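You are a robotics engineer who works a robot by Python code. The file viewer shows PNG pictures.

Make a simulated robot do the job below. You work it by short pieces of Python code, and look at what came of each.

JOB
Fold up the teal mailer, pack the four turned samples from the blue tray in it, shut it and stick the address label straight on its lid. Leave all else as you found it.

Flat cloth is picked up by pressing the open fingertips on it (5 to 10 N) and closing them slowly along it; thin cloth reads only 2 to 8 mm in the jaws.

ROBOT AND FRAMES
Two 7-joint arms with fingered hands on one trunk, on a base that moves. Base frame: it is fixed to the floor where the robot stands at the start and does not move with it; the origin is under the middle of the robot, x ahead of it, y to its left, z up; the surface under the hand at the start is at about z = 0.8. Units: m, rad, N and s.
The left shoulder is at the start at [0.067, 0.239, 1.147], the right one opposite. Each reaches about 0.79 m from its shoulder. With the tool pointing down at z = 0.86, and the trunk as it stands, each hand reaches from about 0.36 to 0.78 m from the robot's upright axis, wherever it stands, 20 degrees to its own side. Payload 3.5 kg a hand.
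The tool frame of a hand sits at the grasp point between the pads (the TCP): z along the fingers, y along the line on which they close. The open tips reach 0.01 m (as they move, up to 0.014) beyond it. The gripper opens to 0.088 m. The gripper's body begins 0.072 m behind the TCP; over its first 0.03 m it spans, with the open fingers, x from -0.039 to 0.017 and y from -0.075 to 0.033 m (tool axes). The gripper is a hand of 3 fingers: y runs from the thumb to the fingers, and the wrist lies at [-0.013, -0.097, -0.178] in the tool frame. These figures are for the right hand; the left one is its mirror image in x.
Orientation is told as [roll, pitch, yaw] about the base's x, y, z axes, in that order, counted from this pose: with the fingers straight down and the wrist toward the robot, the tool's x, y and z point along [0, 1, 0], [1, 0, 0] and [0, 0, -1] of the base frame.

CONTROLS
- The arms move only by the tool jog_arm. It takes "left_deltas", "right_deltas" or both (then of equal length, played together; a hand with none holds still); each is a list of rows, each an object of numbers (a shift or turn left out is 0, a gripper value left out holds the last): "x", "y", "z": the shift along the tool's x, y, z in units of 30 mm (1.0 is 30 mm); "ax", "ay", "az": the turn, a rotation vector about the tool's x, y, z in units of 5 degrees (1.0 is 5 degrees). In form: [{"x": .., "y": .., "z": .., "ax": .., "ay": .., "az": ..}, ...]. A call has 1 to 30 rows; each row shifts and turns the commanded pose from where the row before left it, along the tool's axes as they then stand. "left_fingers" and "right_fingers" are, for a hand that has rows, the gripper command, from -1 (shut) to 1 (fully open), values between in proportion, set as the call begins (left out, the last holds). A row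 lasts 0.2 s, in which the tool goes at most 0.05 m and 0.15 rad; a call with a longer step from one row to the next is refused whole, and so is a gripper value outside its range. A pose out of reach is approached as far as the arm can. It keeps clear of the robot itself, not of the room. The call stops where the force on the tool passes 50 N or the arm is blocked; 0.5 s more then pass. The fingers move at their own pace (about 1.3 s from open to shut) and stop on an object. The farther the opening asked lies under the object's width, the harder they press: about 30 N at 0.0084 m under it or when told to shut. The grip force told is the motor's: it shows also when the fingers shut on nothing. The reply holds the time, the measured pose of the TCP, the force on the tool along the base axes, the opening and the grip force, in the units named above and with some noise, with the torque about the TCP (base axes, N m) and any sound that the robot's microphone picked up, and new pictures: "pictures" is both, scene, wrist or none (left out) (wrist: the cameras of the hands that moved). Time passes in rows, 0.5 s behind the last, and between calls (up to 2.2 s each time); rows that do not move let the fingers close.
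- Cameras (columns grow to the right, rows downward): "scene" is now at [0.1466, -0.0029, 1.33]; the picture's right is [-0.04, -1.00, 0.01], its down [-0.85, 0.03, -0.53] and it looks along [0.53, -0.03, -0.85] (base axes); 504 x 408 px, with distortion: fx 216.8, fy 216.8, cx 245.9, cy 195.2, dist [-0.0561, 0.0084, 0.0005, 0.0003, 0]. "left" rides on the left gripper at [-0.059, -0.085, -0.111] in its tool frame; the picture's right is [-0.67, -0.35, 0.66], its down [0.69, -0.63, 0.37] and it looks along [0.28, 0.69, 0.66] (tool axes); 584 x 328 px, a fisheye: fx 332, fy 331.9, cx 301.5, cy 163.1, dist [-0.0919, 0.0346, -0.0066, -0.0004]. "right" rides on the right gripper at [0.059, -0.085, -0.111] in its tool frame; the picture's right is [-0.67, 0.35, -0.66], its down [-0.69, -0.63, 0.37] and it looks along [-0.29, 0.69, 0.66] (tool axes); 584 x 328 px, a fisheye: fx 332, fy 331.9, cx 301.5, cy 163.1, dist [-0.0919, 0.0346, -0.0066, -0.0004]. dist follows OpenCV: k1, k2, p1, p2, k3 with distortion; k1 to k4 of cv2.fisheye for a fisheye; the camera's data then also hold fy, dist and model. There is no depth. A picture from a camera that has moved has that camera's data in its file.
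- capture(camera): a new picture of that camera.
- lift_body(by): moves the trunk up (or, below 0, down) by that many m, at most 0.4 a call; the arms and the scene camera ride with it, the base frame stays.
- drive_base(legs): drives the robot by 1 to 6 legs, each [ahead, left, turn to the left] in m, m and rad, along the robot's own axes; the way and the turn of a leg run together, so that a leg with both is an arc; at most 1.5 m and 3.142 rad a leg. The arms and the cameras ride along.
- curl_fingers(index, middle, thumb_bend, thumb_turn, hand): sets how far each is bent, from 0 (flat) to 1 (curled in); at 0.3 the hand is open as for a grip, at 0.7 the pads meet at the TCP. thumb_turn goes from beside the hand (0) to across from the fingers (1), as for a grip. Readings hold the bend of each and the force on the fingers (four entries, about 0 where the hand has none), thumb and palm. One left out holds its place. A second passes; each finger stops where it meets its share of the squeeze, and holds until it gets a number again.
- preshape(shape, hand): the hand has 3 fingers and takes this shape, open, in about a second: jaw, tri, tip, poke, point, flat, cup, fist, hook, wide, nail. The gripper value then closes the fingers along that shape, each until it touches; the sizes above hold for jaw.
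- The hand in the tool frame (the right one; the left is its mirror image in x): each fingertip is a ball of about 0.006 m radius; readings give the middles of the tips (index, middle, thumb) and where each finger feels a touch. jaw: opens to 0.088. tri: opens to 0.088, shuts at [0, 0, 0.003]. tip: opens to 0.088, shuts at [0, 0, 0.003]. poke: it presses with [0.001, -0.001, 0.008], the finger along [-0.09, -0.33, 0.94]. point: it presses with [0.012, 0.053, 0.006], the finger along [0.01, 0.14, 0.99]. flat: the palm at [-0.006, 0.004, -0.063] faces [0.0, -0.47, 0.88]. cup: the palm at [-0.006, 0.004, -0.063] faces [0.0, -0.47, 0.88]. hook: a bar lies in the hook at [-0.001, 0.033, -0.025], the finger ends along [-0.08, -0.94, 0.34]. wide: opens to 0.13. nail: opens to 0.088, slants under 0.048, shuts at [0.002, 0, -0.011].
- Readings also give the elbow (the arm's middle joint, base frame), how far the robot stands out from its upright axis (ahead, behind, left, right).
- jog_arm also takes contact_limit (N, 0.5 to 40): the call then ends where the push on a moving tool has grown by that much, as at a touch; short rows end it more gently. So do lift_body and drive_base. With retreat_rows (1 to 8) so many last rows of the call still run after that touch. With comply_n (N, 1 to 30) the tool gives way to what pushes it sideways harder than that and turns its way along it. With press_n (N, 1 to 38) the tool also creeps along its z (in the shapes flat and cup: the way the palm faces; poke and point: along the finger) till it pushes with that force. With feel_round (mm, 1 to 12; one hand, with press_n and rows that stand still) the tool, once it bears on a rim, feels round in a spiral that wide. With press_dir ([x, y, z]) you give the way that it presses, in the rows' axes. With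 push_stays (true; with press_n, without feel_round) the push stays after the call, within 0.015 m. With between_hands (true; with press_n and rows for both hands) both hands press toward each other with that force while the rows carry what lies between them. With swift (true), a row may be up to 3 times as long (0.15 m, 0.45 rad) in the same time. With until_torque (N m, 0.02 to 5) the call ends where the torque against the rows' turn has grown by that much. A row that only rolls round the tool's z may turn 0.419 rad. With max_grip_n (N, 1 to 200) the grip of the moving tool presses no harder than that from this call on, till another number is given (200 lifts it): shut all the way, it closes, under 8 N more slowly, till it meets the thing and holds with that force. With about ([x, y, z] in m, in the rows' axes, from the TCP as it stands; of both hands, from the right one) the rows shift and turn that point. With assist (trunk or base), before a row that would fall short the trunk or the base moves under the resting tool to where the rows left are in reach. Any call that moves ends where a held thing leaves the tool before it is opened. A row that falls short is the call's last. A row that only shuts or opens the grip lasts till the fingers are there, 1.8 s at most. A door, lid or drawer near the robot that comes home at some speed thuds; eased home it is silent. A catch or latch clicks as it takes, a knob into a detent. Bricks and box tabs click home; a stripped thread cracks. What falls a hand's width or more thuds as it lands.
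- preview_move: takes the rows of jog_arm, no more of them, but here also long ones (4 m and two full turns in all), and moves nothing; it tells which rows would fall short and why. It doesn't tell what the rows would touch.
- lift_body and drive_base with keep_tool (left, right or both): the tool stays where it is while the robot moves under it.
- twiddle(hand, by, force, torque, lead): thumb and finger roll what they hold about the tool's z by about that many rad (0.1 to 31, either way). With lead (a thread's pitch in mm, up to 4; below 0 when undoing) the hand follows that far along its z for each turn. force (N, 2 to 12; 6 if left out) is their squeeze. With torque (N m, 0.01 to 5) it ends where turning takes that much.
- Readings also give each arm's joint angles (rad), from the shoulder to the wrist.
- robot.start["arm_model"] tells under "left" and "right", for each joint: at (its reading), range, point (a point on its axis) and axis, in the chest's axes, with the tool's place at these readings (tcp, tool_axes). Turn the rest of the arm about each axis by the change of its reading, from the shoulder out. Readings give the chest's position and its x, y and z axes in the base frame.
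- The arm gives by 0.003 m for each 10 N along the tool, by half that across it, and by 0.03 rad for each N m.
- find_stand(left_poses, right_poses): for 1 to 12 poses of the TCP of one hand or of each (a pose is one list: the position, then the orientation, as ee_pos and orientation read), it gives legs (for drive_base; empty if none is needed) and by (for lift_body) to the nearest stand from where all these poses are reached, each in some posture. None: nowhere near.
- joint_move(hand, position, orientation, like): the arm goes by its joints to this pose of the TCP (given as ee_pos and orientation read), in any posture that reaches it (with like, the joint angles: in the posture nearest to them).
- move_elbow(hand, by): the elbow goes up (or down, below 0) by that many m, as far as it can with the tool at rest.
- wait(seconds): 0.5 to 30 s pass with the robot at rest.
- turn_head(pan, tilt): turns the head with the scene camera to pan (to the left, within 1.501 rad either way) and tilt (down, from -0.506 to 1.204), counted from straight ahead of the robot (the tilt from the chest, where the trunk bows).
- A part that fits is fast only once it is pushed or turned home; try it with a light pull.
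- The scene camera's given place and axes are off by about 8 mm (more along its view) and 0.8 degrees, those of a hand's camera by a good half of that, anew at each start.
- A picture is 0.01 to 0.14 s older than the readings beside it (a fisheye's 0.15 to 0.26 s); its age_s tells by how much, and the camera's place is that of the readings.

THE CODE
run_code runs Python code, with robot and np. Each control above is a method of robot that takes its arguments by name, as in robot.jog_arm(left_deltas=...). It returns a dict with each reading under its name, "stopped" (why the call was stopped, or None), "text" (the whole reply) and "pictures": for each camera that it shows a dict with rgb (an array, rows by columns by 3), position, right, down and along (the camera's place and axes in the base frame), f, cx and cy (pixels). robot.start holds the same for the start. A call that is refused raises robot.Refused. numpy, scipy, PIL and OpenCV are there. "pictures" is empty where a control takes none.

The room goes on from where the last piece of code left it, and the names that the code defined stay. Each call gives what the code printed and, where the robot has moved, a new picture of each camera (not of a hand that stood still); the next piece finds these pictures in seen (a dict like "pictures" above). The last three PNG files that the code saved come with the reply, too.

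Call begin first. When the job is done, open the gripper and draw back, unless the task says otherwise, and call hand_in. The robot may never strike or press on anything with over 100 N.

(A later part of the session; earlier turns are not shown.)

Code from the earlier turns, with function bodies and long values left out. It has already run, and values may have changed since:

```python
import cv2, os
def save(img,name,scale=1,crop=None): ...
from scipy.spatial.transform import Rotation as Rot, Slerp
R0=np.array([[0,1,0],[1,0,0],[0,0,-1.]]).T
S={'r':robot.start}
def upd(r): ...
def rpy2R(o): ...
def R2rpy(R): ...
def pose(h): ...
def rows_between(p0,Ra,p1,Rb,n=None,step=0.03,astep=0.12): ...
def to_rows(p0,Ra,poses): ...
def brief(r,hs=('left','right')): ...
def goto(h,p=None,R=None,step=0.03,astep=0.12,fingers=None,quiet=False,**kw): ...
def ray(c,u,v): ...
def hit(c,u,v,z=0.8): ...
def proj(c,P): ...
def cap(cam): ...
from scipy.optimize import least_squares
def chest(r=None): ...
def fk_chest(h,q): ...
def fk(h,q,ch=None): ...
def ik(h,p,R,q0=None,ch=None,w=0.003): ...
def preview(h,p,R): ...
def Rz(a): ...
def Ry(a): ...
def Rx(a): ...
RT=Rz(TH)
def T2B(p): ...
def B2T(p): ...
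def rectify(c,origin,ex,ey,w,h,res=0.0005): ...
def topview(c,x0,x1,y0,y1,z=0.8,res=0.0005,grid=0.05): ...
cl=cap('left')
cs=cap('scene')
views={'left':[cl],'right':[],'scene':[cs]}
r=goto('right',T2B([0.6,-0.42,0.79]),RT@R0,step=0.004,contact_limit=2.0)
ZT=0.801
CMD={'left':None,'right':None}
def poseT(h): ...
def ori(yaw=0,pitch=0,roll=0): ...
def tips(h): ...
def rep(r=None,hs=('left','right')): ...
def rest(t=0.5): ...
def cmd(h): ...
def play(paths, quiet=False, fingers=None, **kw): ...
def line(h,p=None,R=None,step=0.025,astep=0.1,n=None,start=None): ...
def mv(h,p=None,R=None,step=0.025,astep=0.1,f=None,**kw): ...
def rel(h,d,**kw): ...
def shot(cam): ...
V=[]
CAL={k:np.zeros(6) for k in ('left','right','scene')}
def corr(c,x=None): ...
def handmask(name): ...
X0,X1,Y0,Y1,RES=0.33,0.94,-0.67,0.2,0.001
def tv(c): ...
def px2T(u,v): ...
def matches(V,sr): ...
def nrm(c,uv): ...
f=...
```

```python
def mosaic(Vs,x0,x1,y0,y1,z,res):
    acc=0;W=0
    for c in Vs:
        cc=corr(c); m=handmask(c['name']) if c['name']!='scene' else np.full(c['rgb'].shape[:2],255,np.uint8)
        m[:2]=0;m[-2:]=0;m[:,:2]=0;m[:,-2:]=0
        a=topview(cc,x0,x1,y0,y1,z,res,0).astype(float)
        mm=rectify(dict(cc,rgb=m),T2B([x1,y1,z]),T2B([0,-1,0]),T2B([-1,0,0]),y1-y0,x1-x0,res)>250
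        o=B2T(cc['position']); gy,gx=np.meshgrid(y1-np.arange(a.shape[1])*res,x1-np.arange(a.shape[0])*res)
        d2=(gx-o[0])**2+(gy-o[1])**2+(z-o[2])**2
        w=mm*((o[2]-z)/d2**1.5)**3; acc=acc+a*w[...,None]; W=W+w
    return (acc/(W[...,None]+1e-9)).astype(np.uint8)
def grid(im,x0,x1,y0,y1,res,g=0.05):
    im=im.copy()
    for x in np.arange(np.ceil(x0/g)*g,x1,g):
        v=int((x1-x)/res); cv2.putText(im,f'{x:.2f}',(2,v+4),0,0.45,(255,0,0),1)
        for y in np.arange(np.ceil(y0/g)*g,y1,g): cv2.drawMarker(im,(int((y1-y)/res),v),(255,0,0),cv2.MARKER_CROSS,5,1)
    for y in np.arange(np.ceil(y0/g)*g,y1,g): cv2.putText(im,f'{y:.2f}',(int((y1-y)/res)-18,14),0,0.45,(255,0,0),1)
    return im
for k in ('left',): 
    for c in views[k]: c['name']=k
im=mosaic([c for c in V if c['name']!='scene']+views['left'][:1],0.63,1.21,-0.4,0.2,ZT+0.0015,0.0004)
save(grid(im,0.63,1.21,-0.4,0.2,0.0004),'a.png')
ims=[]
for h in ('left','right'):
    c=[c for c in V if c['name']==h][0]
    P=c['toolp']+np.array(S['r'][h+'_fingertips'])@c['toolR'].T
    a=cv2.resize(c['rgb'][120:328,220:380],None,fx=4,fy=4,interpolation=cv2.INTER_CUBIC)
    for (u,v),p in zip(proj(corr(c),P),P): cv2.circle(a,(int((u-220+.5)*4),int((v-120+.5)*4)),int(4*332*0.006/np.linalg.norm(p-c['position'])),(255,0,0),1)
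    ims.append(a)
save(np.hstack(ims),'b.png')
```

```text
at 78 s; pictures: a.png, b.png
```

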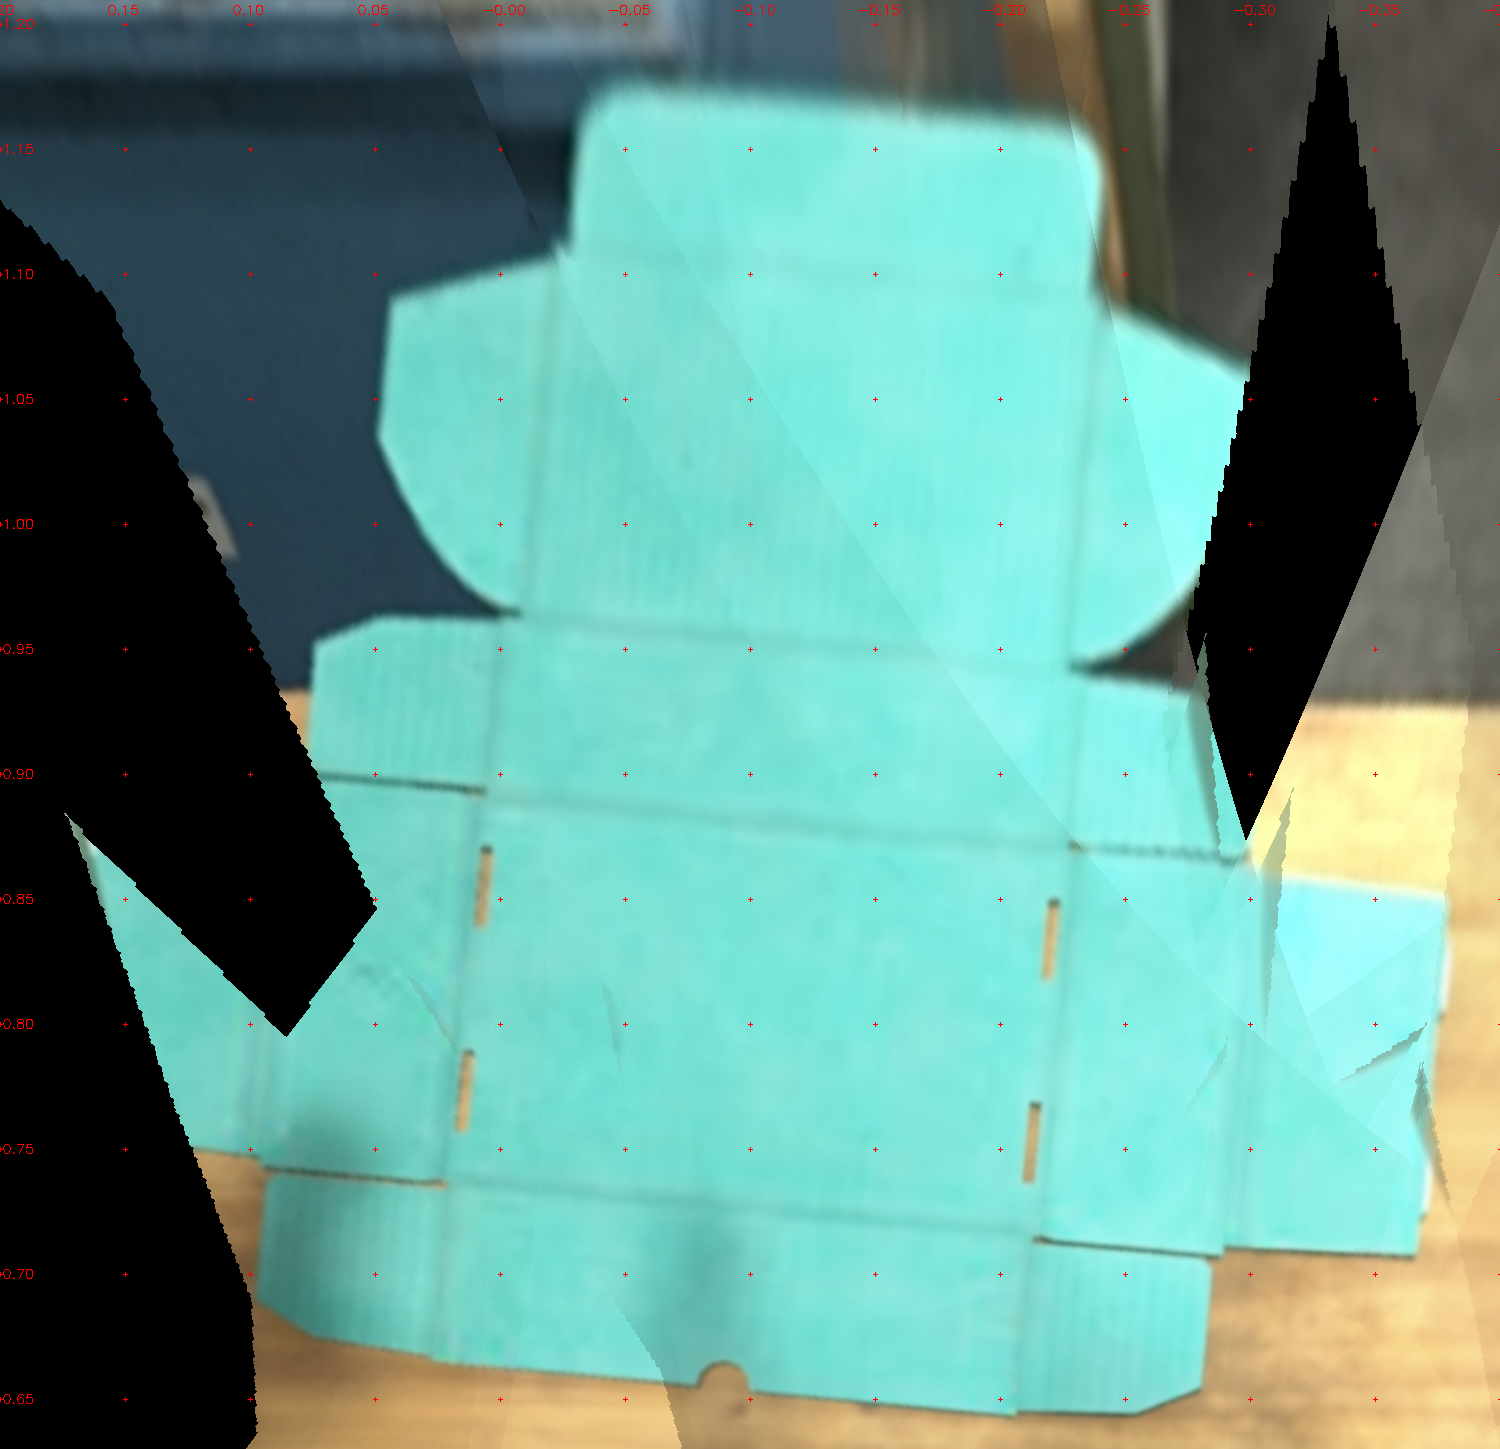

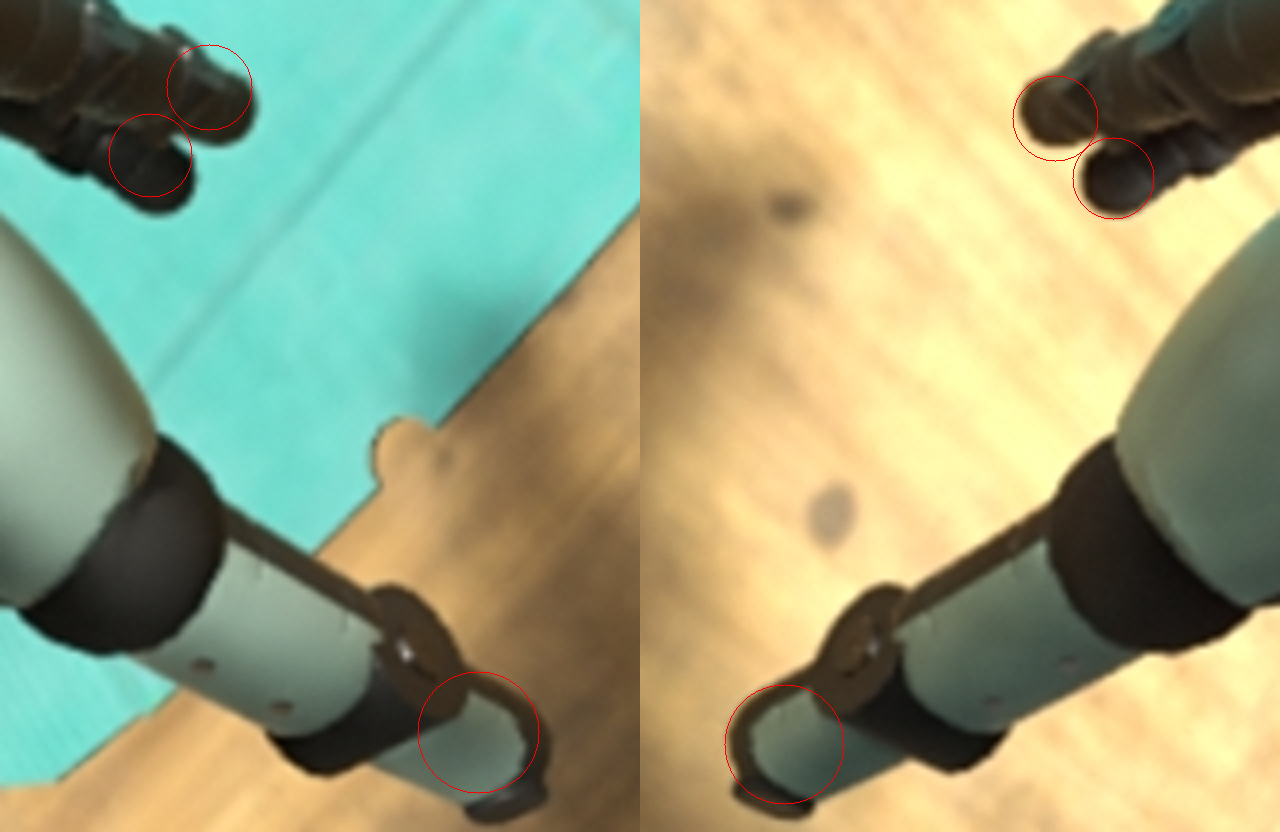

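```python
TIPOBS={'left':np.array([[274.3,146.8],[259.2,163.6],[342,307]]),'right':np.array([[324.3,147.3],[339.2,164.3],[256,306]])}
TP={h:np.array(S['r'][h+'_fingertips']) for h in TIPOBS}
f0=f
def f2(x):
    e=[f0(x)]
    for h,xx in (('left',x[:6]),('right',x[6:12])):
        c=[c for c in V if c['name']==h][0]
        e.append(((proj(corr(c,xx),c['toolp']+TP[h]@c['toolR'].T)-TIPOBS[h])*np.array([[1],[1],[.4]])).ravel()*3)
    return np.concatenate(e)
s=least_squares(f2,np.r_[CAL['left'],CAL['right'],CAL['scene']],loss='soft_l1',x_scale=0.005)
print(np.median(abs(s.fun[:-30]))*3, s.fun[-12:]/3)
CAL.update(left=s.x[:6],right=s.x[6:12],scene=s.x[12:]); print(CAL)
r=upd(robot.turn_head(pan=-1.5,tilt=0.9)); cb=shot('scene')
r=upd(robot.turn_head(pan=0,tilt=0.85))
r=upd(robot.preshape(shape='nail',hand='right')); print(r['right_fingertips'],r['right_bend'])
mv('right',[0.56,-0.33,1.0],ori(0,0,0),f=-0.2); print(S['r']['right_fingertips'],S['r']['right_bend'])
mv('left',[0.56,-0.22,1.03],ori(-60,-10,0))
c=shot('left'); save(c['rgb'],'a.png',3)
save(topview(corr(cb),-0.6,0.5,-1.4,-0.3,z=0.85,res=0.0015,grid=0.1),'b.png')
```

```text
0.4765870705489838 [-1.1742 -2.6017 -0.5191 -2.5523 -0.2412 -0.6515 -1.147   1.5648 -1.3882 -0.3175 -0.1873 -0.1991]
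{'left': array([ 0.0044,  0.0019, -0.003 , -0.0043,  0.0107,  0.0047]), 'right': array([-0.0073,  0.0022, -0.0047, -0.0063,  0.0072, -0.0018]), 'scene': array([ 0.0017, -0.0004,  0.0007, -0.0024,  0.0048,  0.0074])}
[[0.0001, 0.0486, 0.001], [-0.0064, -0.0035, -0.036], [0.0007, -0.0503, 0.0007]] [0.31, 0.9, 0.3, 0.97]
t=86.2 stop=None
 right: p=[ 0.5575 -0.3312  0.999 ] ypr=[-0.2  0.   0.5] F=[-0.3 -0.3 -0.3] ff=[0.0, 0.1, 0.1, 0.0, 0.0, 0.0] open=0.0353 g=0.0
[[0.0003, 0.0238, -0.0096], [-0.0074, -0.0032, -0.0402], [0.0003, -0.0251, -0.0123]] [0.63, 0.93, 0.42, 1.0]
t=89.5 stop=None
 left: p=[ 0.5621 -0.2205  1.032 ] ypr=[-59.8 -10.1   0.1] F=[-0.3  0.8  0. ] ff=[0.0, 0.1, 0.1, 0.1, 0.1, 0.0] open=0.0877 g=0.0
at 90 s; pictures: scene, right, left, a.png, b.png
```

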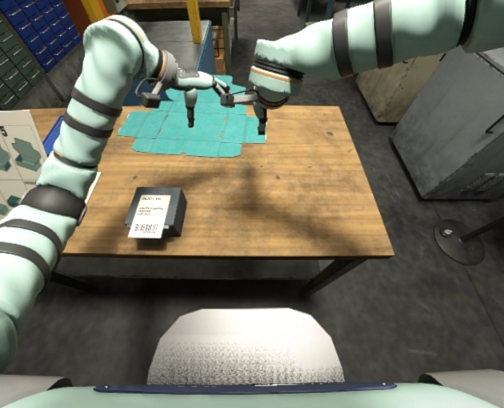

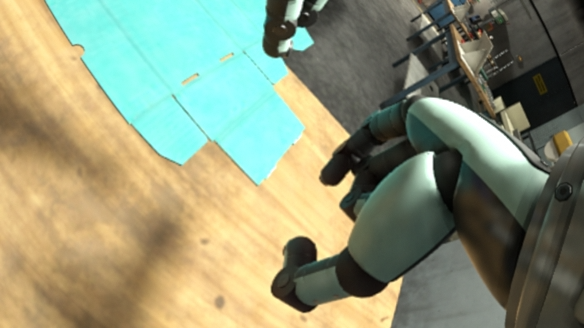

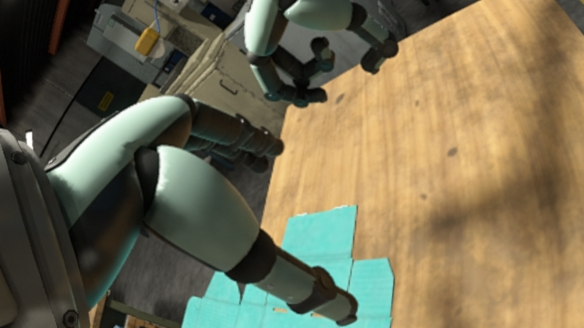

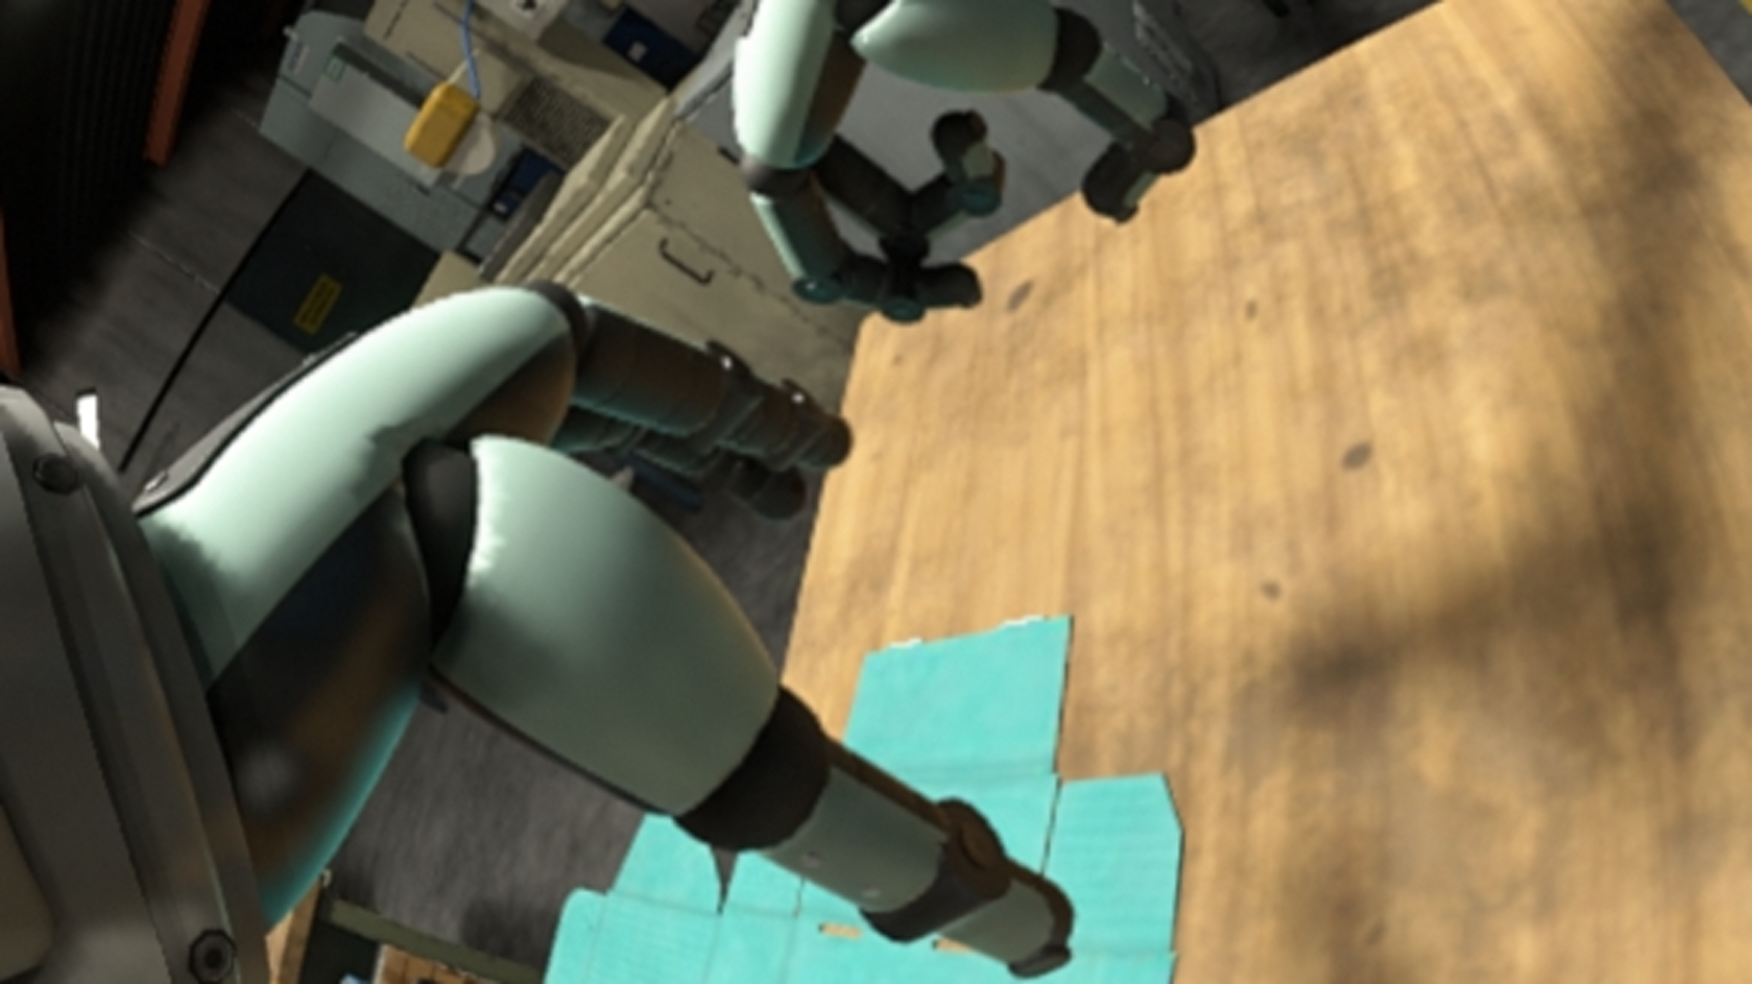

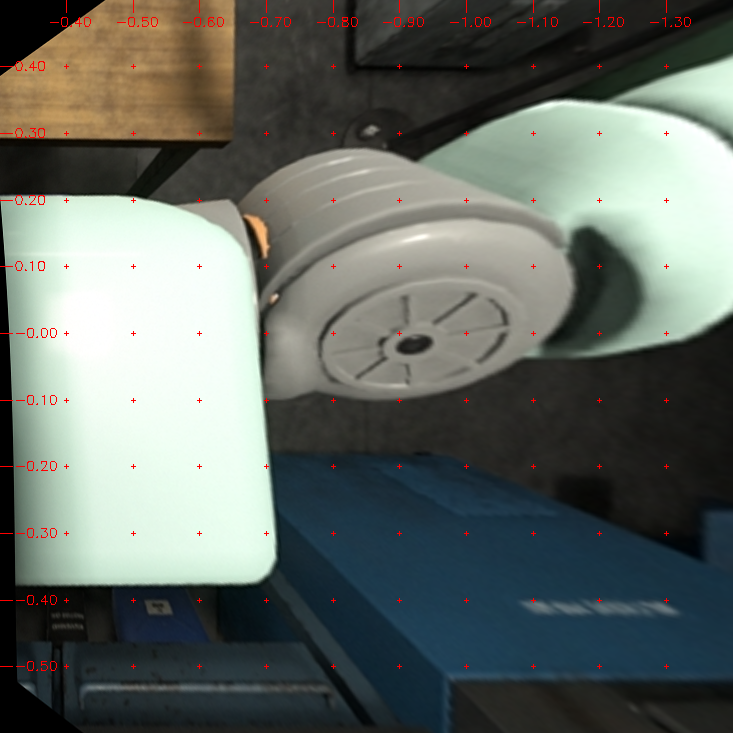

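```python
mv('left',[0.5,-0.02,1.1],ori(0,0,0),quiet=True)
r=upd(robot.preshape(shape='jaw',hand='right'))
mv('right',[0.56,-0.36,0.95],ori(0,0,0),f=1,quiet=True)
print(S['r']['right_joint angles'],B2T(S['r']['right_elbow']))
r=upd(robot.move_elbow(hand='right',by=-0.15)); CMD['right']=None
print(r['right_joint angles'],B2T(r['right_elbow']),r['left_joint angles'],B2T(r['left_elbow']))
def pv(h,path):
    p0,Ra=cmd(h); t=robot.preview_move(**{h+'_deltas':to_rows(p0,Ra,path[:30])})['text']; return t.split('\n')[0]
print(pv('right',line('right',[0.745,-0.19,0.83],ori(0,-1,0))))
print(pv('right',line('right',[0.77,-0.17,0.83],ori(10,-1,0))))
```

```text
[2.047, 0.754, -1.981, 1.784, -2.295, 1.061, -1.71] [ 0.3515 -0.5939  1.2756]
[1.454, 0.766, -1.197, 1.787, -2.81, 1.7, -2.297] [ 0.355  -0.6413  1.1287] [1.058, 1.203, -0.307, 2.032, 1.899, -2.133, 1.555] [0.2454 0.1824 1.1261]
right hand would fall short: row 9, 10, 11, 12 (row 9: the arm is stretched; short by 0.02 m and 0.0 rad; the last pose is in reach with the trunk moved by -0.2 m; with assist the robot looks for a place from which the rows are in reach)
right hand would fall short: row 9, 10, 11, 12, 13 (row 9: the arm is stretched; short by 0.023 m and 0.017 rad; no clear posture reaches the last pose from here; it does with the base 0.1 m ahead and 0.0 to the left and the trunk moved by -0.15; with assist the robot looks for a place from which the rows are in reach)
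at 96 s; pictures: scene, right, left
```

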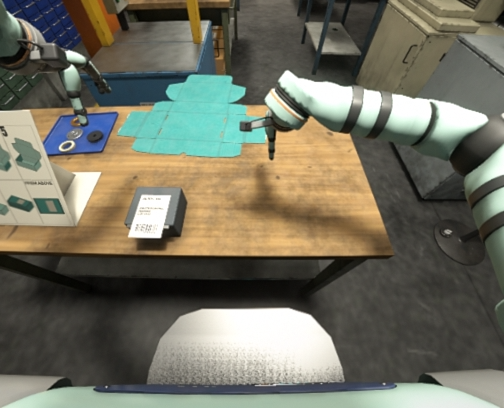

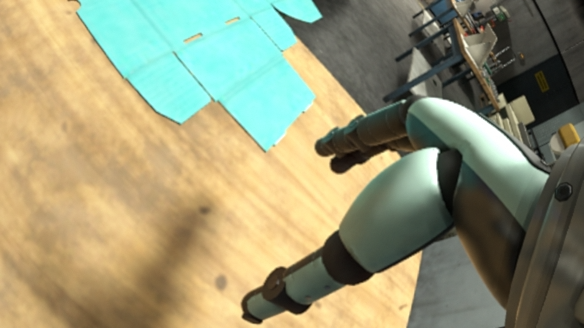

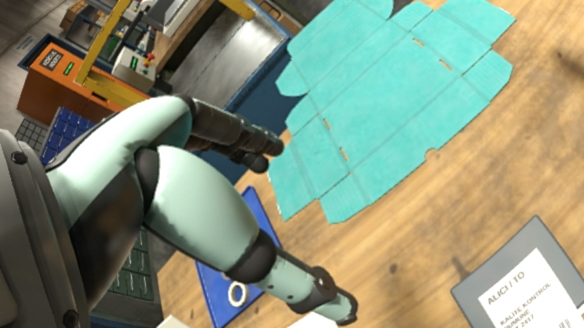

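```python
mv('right',[0.5,-0.68,1.0],ori(0,0,0),quiet=True)
print(pv('left',line('left',[0.76,-0.11,0.82],ori(-4.8,-1,0))))
mv('left',[0.72,-0.11,0.95],ori(-4.8,-1,0),quiet=True)
mv('left',[0.76,-0.11,0.825],ori(-4.8,-1,0))
r=mv('left',[0.76,-0.11,0.80],step=0.003,contact_limit=2.5)
print(tips('left'))
```

```text
left hand would fall short: row 16 (row 16: the arm is stretched; short by 0.022 m and 0.0 rad; the last pose is in reach with the trunk moved by -0.1 m; with assist the robot looks for a place from which the rows are in reach)
t=105.1 stop=None
 left: p=[ 0.7506 -0.1106  0.8541] ypr=[-4.6 -1.   0.1] F=[0.5 0.6 0.1] ff=[0.0, 0.0, 0.0, 0.1, 0.0, 0.0] open=0.0877 g=0.1
  !left hand out of reach, approached as far as the arm can: row 5 (row 5: the arm is stretched; short by 0.01 m and 0.0 rad)
t=106.0 stop=None
 left: p=[ 0.7498 -0.1099  0.8506] ypr=[-4.6 -1.   0.1] F=[ 0.5  0.1 -0.4] ff=[0.1, 0.1, 0.1, 0.0, 0.1, 0.0] open=0.0877 g=0.0
  !left hand out of reach, approached as far as the arm can: row 2 (row 2: the arm is stretched; short by 0.004 m and 0.0 rad)
[[ 0.7988 -0.1187  0.8496]
 [ 0.8005 -0.105   0.8487]
 [ 0.7001 -0.1059  0.8491]]
at 106 s; pictures: scene, right, left
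```

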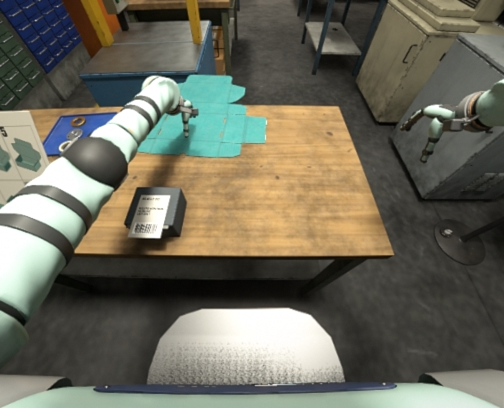

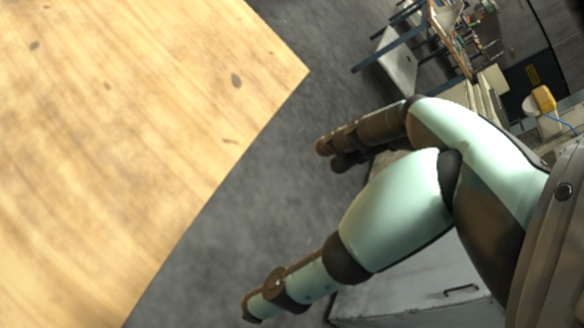

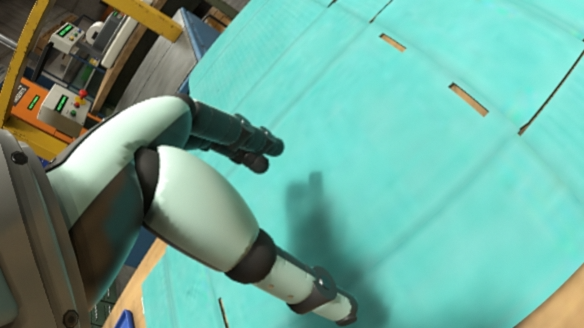

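```python
mv('left',[0.72,-0.11,0.95],ori(-4.8,-1,0),quiet=True)
r=upd(robot.lift_body(by=-0.08)); CMD['left']=CMD['right']=None; rep(); print(r['chest position'],r['chest axes'],B2T(r['left_elbow']))
print(pv('left',line('left',[0.75,-0.11,0.805],ori(-4.8,-1,0))))
mv('left',[0.75,-0.11,0.825],ori(-4.8,-1,0))
r=mv('left',[0.75,-0.11,0.80],step=0.003,contact_limit=2.5)
print(tips('left'),B2T(r['left_elbow']))
```

```text
t=109.0 stop=None
 left: p=[ 0.7171 -0.1092  0.8722] ypr=[-5.1 -1.3 -0.2] F=[ 1.3  0.1 -0.1] ff=[0.1, 0.0, 0.0, 0.1, 0.0, 0.0] open=0.0877 g=0.1
 right: p=[ 0.5023 -0.679   0.9223] ypr=[ 0.1 -0.5 -0.3] F=[0.9 0.  0.5] ff=[0.1, 0.1, 0.0, 0.0, 0.1, 0.0] open=0.0831 g=0.0
[0.1312, -0.2717, 1.0622] [[0.9288, 0.2711, -0.2526], [-0.28, 0.96, 0.0007], [0.2427, 0.07, 0.9676]] [0.3707 0.0195 0.9373]
every row is in reach
t=110.0 stop=None
 left: p=[ 0.7518 -0.1097  0.8221] ypr=[-4.9 -0.6  0.3] F=[-0.5 -0.2 -0.4] ff=[0.1, 0.1, 0.1, 0.1, 0.1, 0.1] open=0.0877 g=0.0
t=111.7 stop=stopped in row 6 (left hand): the force on the tool changed by as much as was asked; the commanded pose now lies on the row's line, as far along as the tool got
 left: p=[ 0.7511 -0.1101  0.8108] ypr=[-4.8 -0.9  0.4] F=[-0.2 -0.8 -0.1] ff=[0.0, 0.1, 0.0, 0.1, 0.1, 0.0] open=0.0878 g=0.1
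[[ 0.8001 -0.1191  0.8098]
 [ 0.8018 -0.1054  0.8089]
 [ 0.7014 -0.1059  0.8093]] [ 0.3793 -0.0056  0.9437]
at 112 s; pictures: scene, right, left
```

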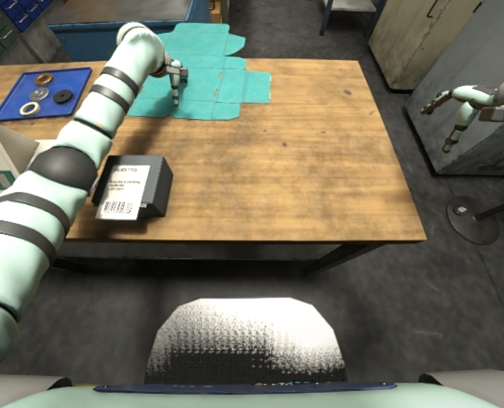

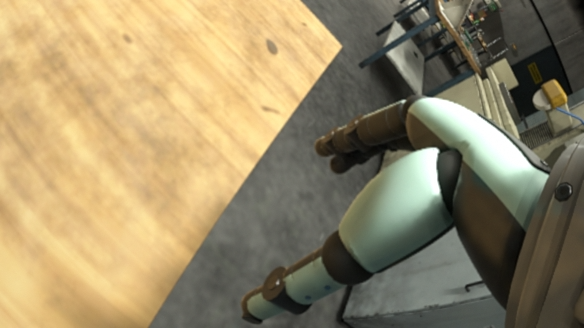

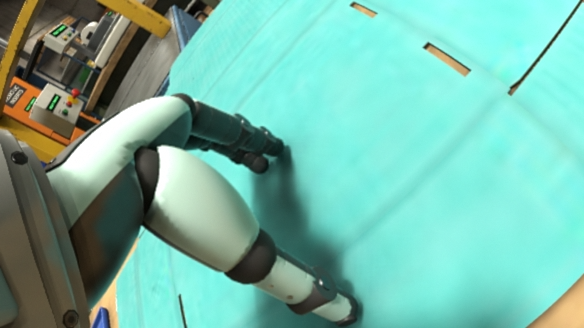

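```python
r=upd(robot.move_elbow(hand='left',by=0.1)); CMD['left']=None; rep(hs=('left',)); print(B2T(r['left_elbow']),r['left_joint angles'])
c=shot('scene')
a=topview(corr(V[-1]),0.3,0.55,-0.2,0.1,z=0.877,res=0.0006); b=topview(corr(c),0.3,0.55,-0.2,0.1,z=0.877,res=0.0006)
save(np.hstack([a,b]),'a.png')
p,R=cmd('left')
r=play({'left':[(p,R)]*4},press_n=6)
p,R=cmd('left')
r=play({'left':line('left',p+[-0.03,-0.06,0],ori(-3,-1,0),step=0.008)},press_n=6); print(B2T(r['left_elbow']))
```

```text
t=113.2 stop=None
 left: p=[ 0.7516 -0.1104  0.8113] ypr=[-4.8 -1.   0.4] F=[ 0.2  0.3 -0.5] ff=[0.0, 0.0, 0.0, 0.1, 0.0, 0.1] open=0.0876 g=0.0
[0.3948 0.0334 1.0414] [1.613, 0.742, -1.389, 0.958, 1.477, -0.951, 0.897]
t=114.8 stop=None
 left: p=[ 0.7529 -0.1102  0.8113] ypr=[-4.9 -1.4  0.3] F=[-0.4 -0.4  6.9] ff=[0.0, 5.3, 0.0, 0.0, 1.2, 0.0] open=0.0876 g=0.0
  !left_touch: [-, [0.0063, 0.0536, 0.0093], [-0.0001, -0.051, 0.0065]]
t=117.1 stop=None
 left: p=[ 0.7233 -0.168   0.8123] ypr=[-2.8 -1.1  0.2] F=[0.6 2.  5.9] ff=[0.1, 6.4, 0.0, 0.0, 0.0, 0.0] open=0.0879 g=0.1
  !left_touch: [-, [0.0071, 0.0521, 0.0103], -]
[0.3979 0.023  1.0474]
at 117 s; pictures: scene, left, a.png
```

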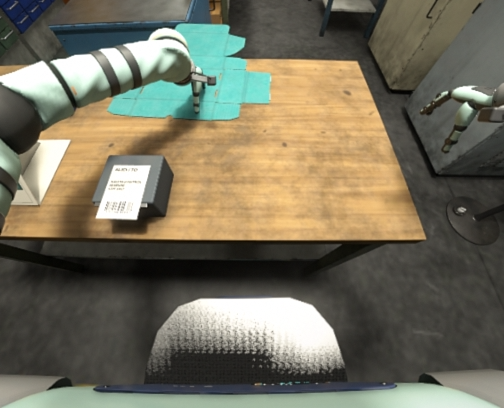

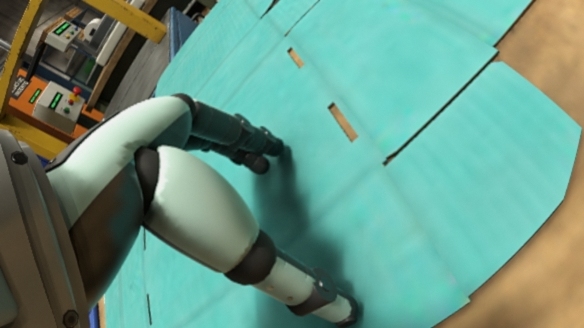

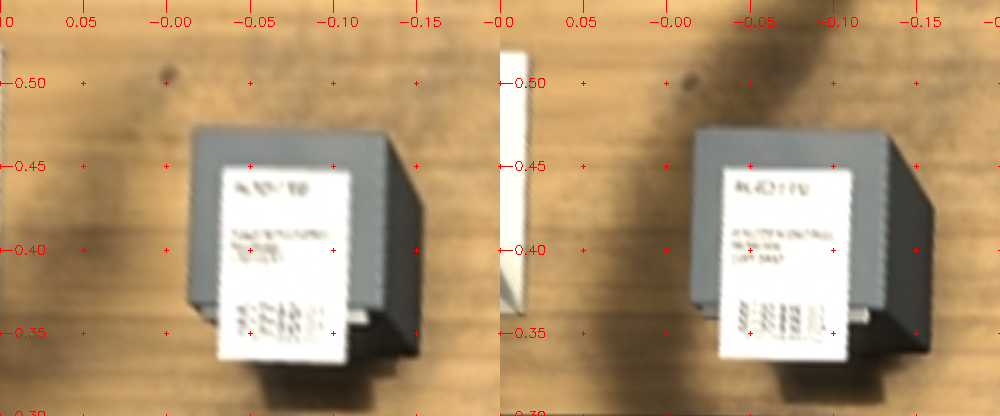

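```python
rel('left',[0,0,0.03],quiet=True)
mv('left',[0.62,-0.05,0.97],ori(-10,0,0),quiet=True)
mv('right',[0.50,-0.42,0.98],ori(0,0,0),quiet=True)
mv('left',[0.54,-0.17,0.93],ori(-55,-25,0),quiet=True)
ims=[];SH={}
for sh in ('flat','point','poke','hook','tip','wide'):
    r=upd(robot.preshape(shape=sh,hand='right')); r=rest(0.8); SH[sh]=(r['right_fingertips'],r['right_bend']); print(sh,*SH[sh])
    c=shot('left'); ims.append(c['rgb'][:260,200:584]); SH[sh]+= (c,pose('right'))
save(np.vstack([np.hstack(ims[:3]),np.hstack(ims[3:])]),'a.png',1.4)
```

```text
flat [[0.0091, 0.0781, -0.017], [-0.0092, 0.0902, -0.0171], [0.0336, 0.0478, -0.0398]] [0.01, 0.0, 0.32, 0.0]
point [[0.0105, 0.0501, 0.0016], [-0.0085, -0.0058, -0.0483], [0.0129, 0.0258, -0.023]] [0.29, 1.0, 0.99, 0.88]
poke [[0.0016, -0.0029, 0.002], [-0.008, -0.0028, -0.0391], [0.0056, -0.003, -0.0344]] [0.71, 0.93, 1.0, 0.99]
hook [[0.007, 0.028, -0.0145], [-0.009, 0.0309, -0.0092], [0.0407, 0.0406, -0.0353]] [0.59, 0.53, 0.76, 0.13]
tip [[0.0004, 0.0465, 0.0027], [-0.0083, -0.0033, -0.0398], [0.0003, -0.0491, 0.001]] [0.33, 0.93, 0.3, 0.97]
wide [[0.0044, 0.0693, -0.0117], [-0.0091, 0.0708, -0.0108], [0.0003, -0.0701, -0.0133]] [0.13, 0.15, 0.0, 1.0]
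at 141 s; pictures: scene, right, left, a.png
```

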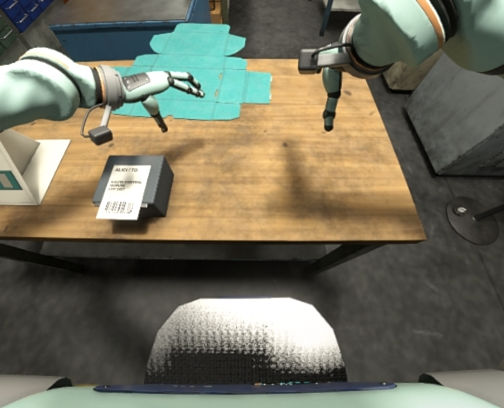

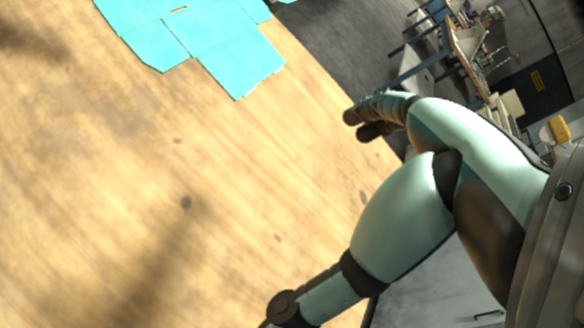

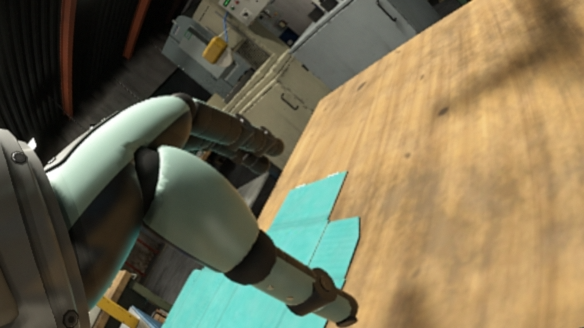

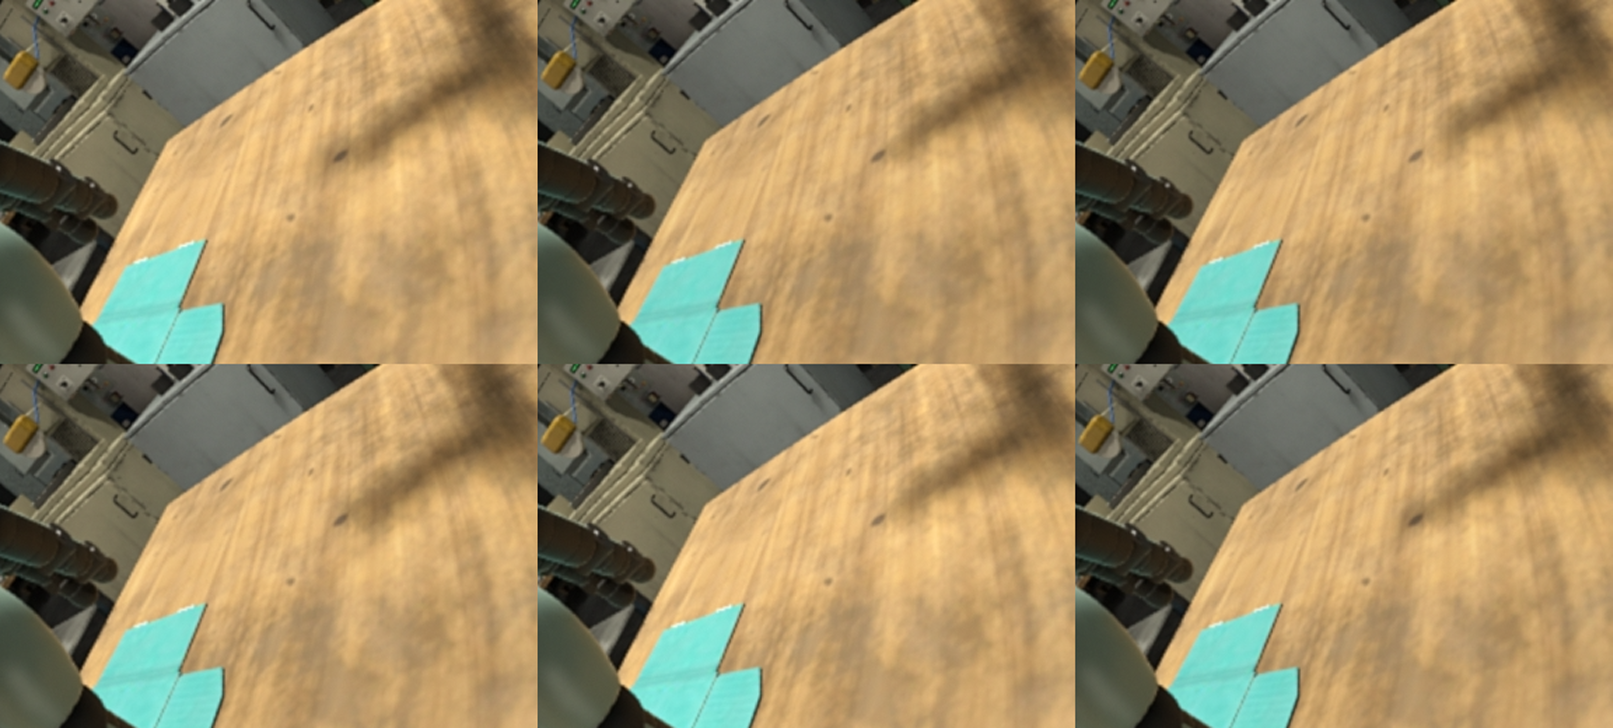

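```python
mv('left',[0.54,-0.22,1.06],ori(-60,-25,0),quiet=True)
mv('right',[0.62,-0.40,0.96],ori(20,0,0),quiet=True)
ims=[]
def sideview(c,h,res=0.0004,x=0.0):
    p,R=pose(h); sg=1
    im=rectify(corr(c),p+R@np.array([x,0.11,-0.16]),R@[0,-1,0],R@[0,0,1],0.22,0.19,res).copy()
    for y in np.arange(-0.1,0.101,0.02):
        for z in np.arange(-0.14,0.021,0.02): cv2.drawMarker(im,(int((0.11-y)/res),int((z+0.16)/res)),(255,0,0) if abs(y)+abs(z)>1e-6 else (0,0,255),cv2.MARKER_CROSS,5 if abs(y)+abs(z)>1e-6 else 15,1)
    return im
for sh in ('flat','point','poke','hook','tip','jaw'):
    r=upd(robot.preshape(shape=sh,hand='right')); r=rest(0.8)
    c=shot('left'); ims.append(sideview(c,'right',x=0.005))
save(np.vstack([np.hstack(ims[:3]),np.hstack(ims[3:])]),'a.png')
```

```text
at 160 s; pictures: scene, right, left, a.png
```

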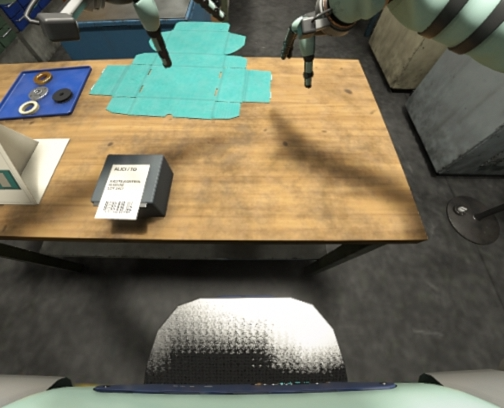

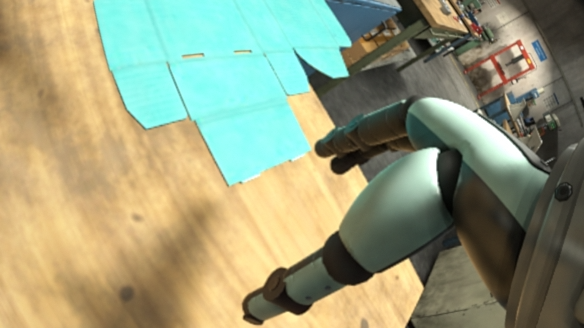

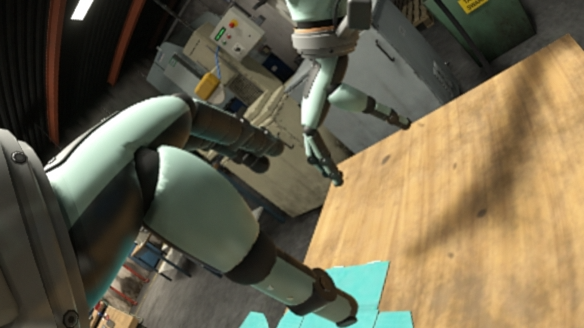

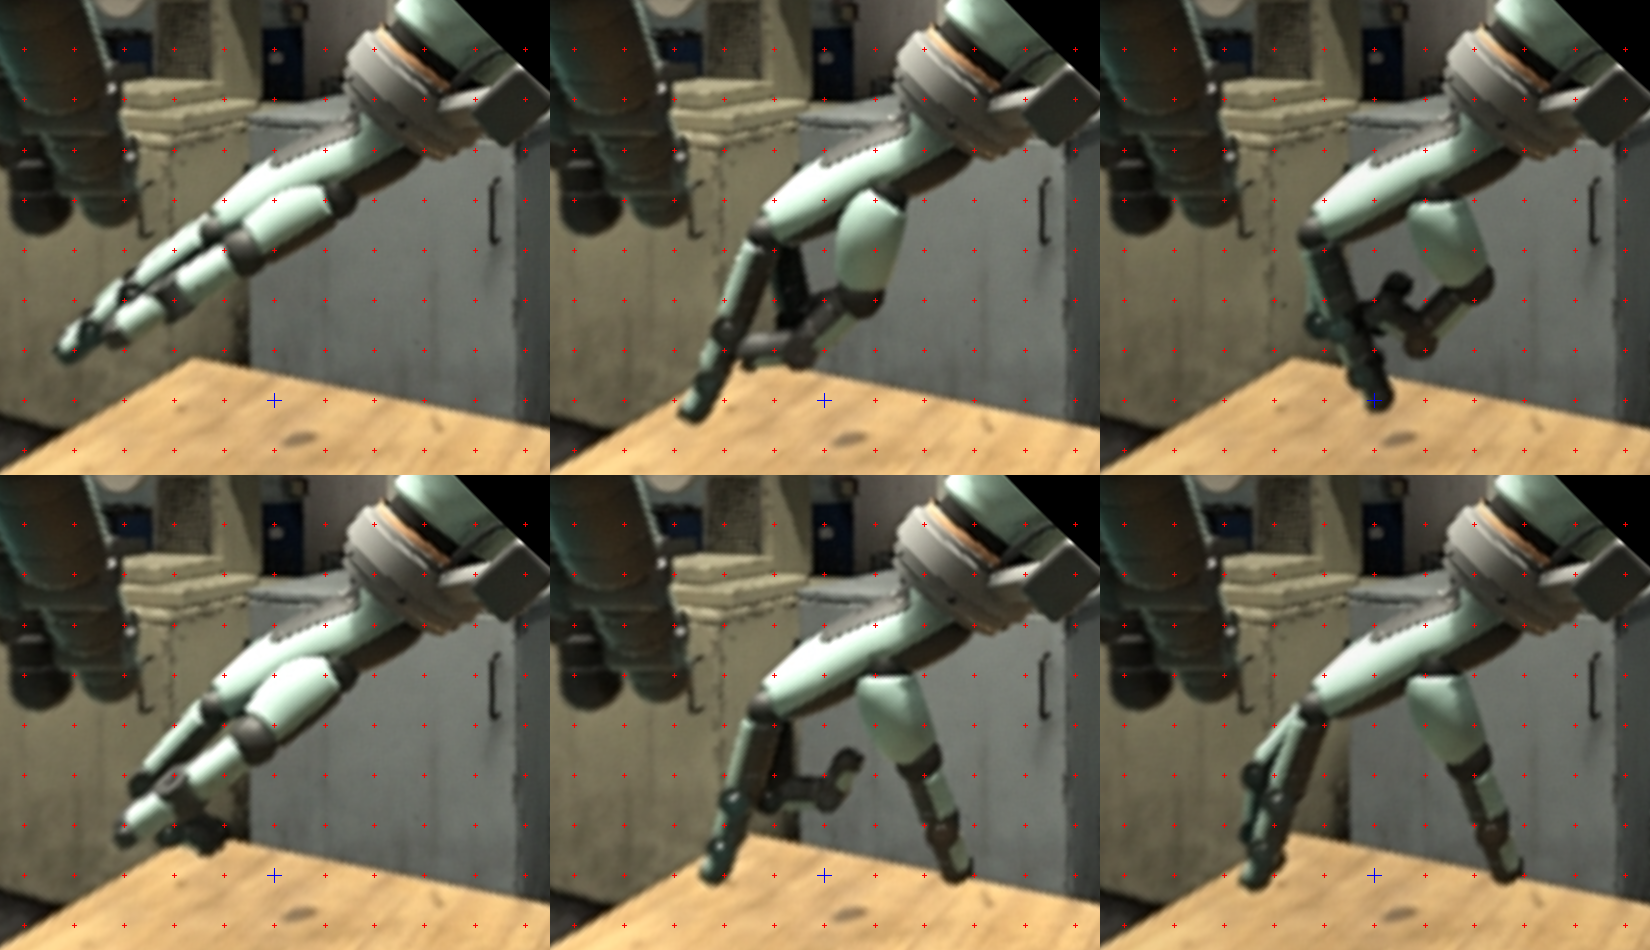

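```python
mv('right',[0.5,-0.70,0.98],ori(0,0,0),quiet=True)
r=upd(robot.preshape(shape='wide',hand='left'))
mv('left',[0.68,-0.11,0.95],ori(-4.8,-1,0),quiet=True)
mv('left',[0.745,-0.11,0.815],ori(-4.8,-1,0)); print(tips('left'),B2T(S['r']['left_elbow']))
r=mv('left',[0.745,-0.11,0.785],step=0.003,contact_limit=2.0)
p,R=cmd('left')
r=play({'left':[(p,R)]*4},press_n=5)
p,R=cmd('left')
r=play({'left':line('left',p+[-0.03,-0.06,0],ori(-3,-1,0),step=0.008)},press_n=5); print(B2T(r['left_elbow']))
```

```text
t=171.5 stop=None
 left: p=[ 0.744  -0.1113  0.8096] ypr=[-5.  -0.2 -0.3] F=[-0.7  0.6 -0.2] ff=[0.1, 0.1, 0.0, 0.0, 0.1, 0.0] open=0.1298 g=0.1
[[ 0.8131 -0.1223  0.8223]
 [ 0.8154 -0.1081  0.8204]
 [ 0.674  -0.1055  0.8225]] [0.3918 0.0372 1.0489]
t=173.4 stop=stopped in row 6 (left hand): the force on the tool changed by as much as was asked; the commanded pose now lies on the row's line, as far along as the tool got
 left: p=[ 0.7441 -0.1137  0.7966] ypr=[-4.9 -0.3 -0.3] F=[-0.6  0.2  0.4] ff=[0.1, 0.0, 0.0, 0.0, 0.0, 0.0] open=0.13 g=0.1
t=174.7 stop=None
 left: p=[ 0.7455 -0.1131  0.7957] ypr=[-5.2 -0.8 -0.3] F=[-1.6  1.   5.5] ff=[0.0, 3.6, 0.1, 0.1, 1.1, 0.0] open=0.13 g=0.0
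  !left_touch: [-, [0.0084, 0.0753, -0.0058], [-0.0001, -0.0711, -0.0083]]
t=177.1 stop=None
 left: p=[ 0.7145 -0.1717  0.7964] ypr=[-2.4 -0.9  0.2] F=[0.  2.3 4.6] ff=[0.0, 4.6, 0.0, 0.0, 0.2, 0.0] open=0.1296 g=0.1
  !left_touch: [-, [0.0077, 0.0738, -0.0047], [-0.001, -0.0668, -0.0083]]
[0.3946 0.0208 1.0496]
at 177 s; pictures: scene, right, left
```

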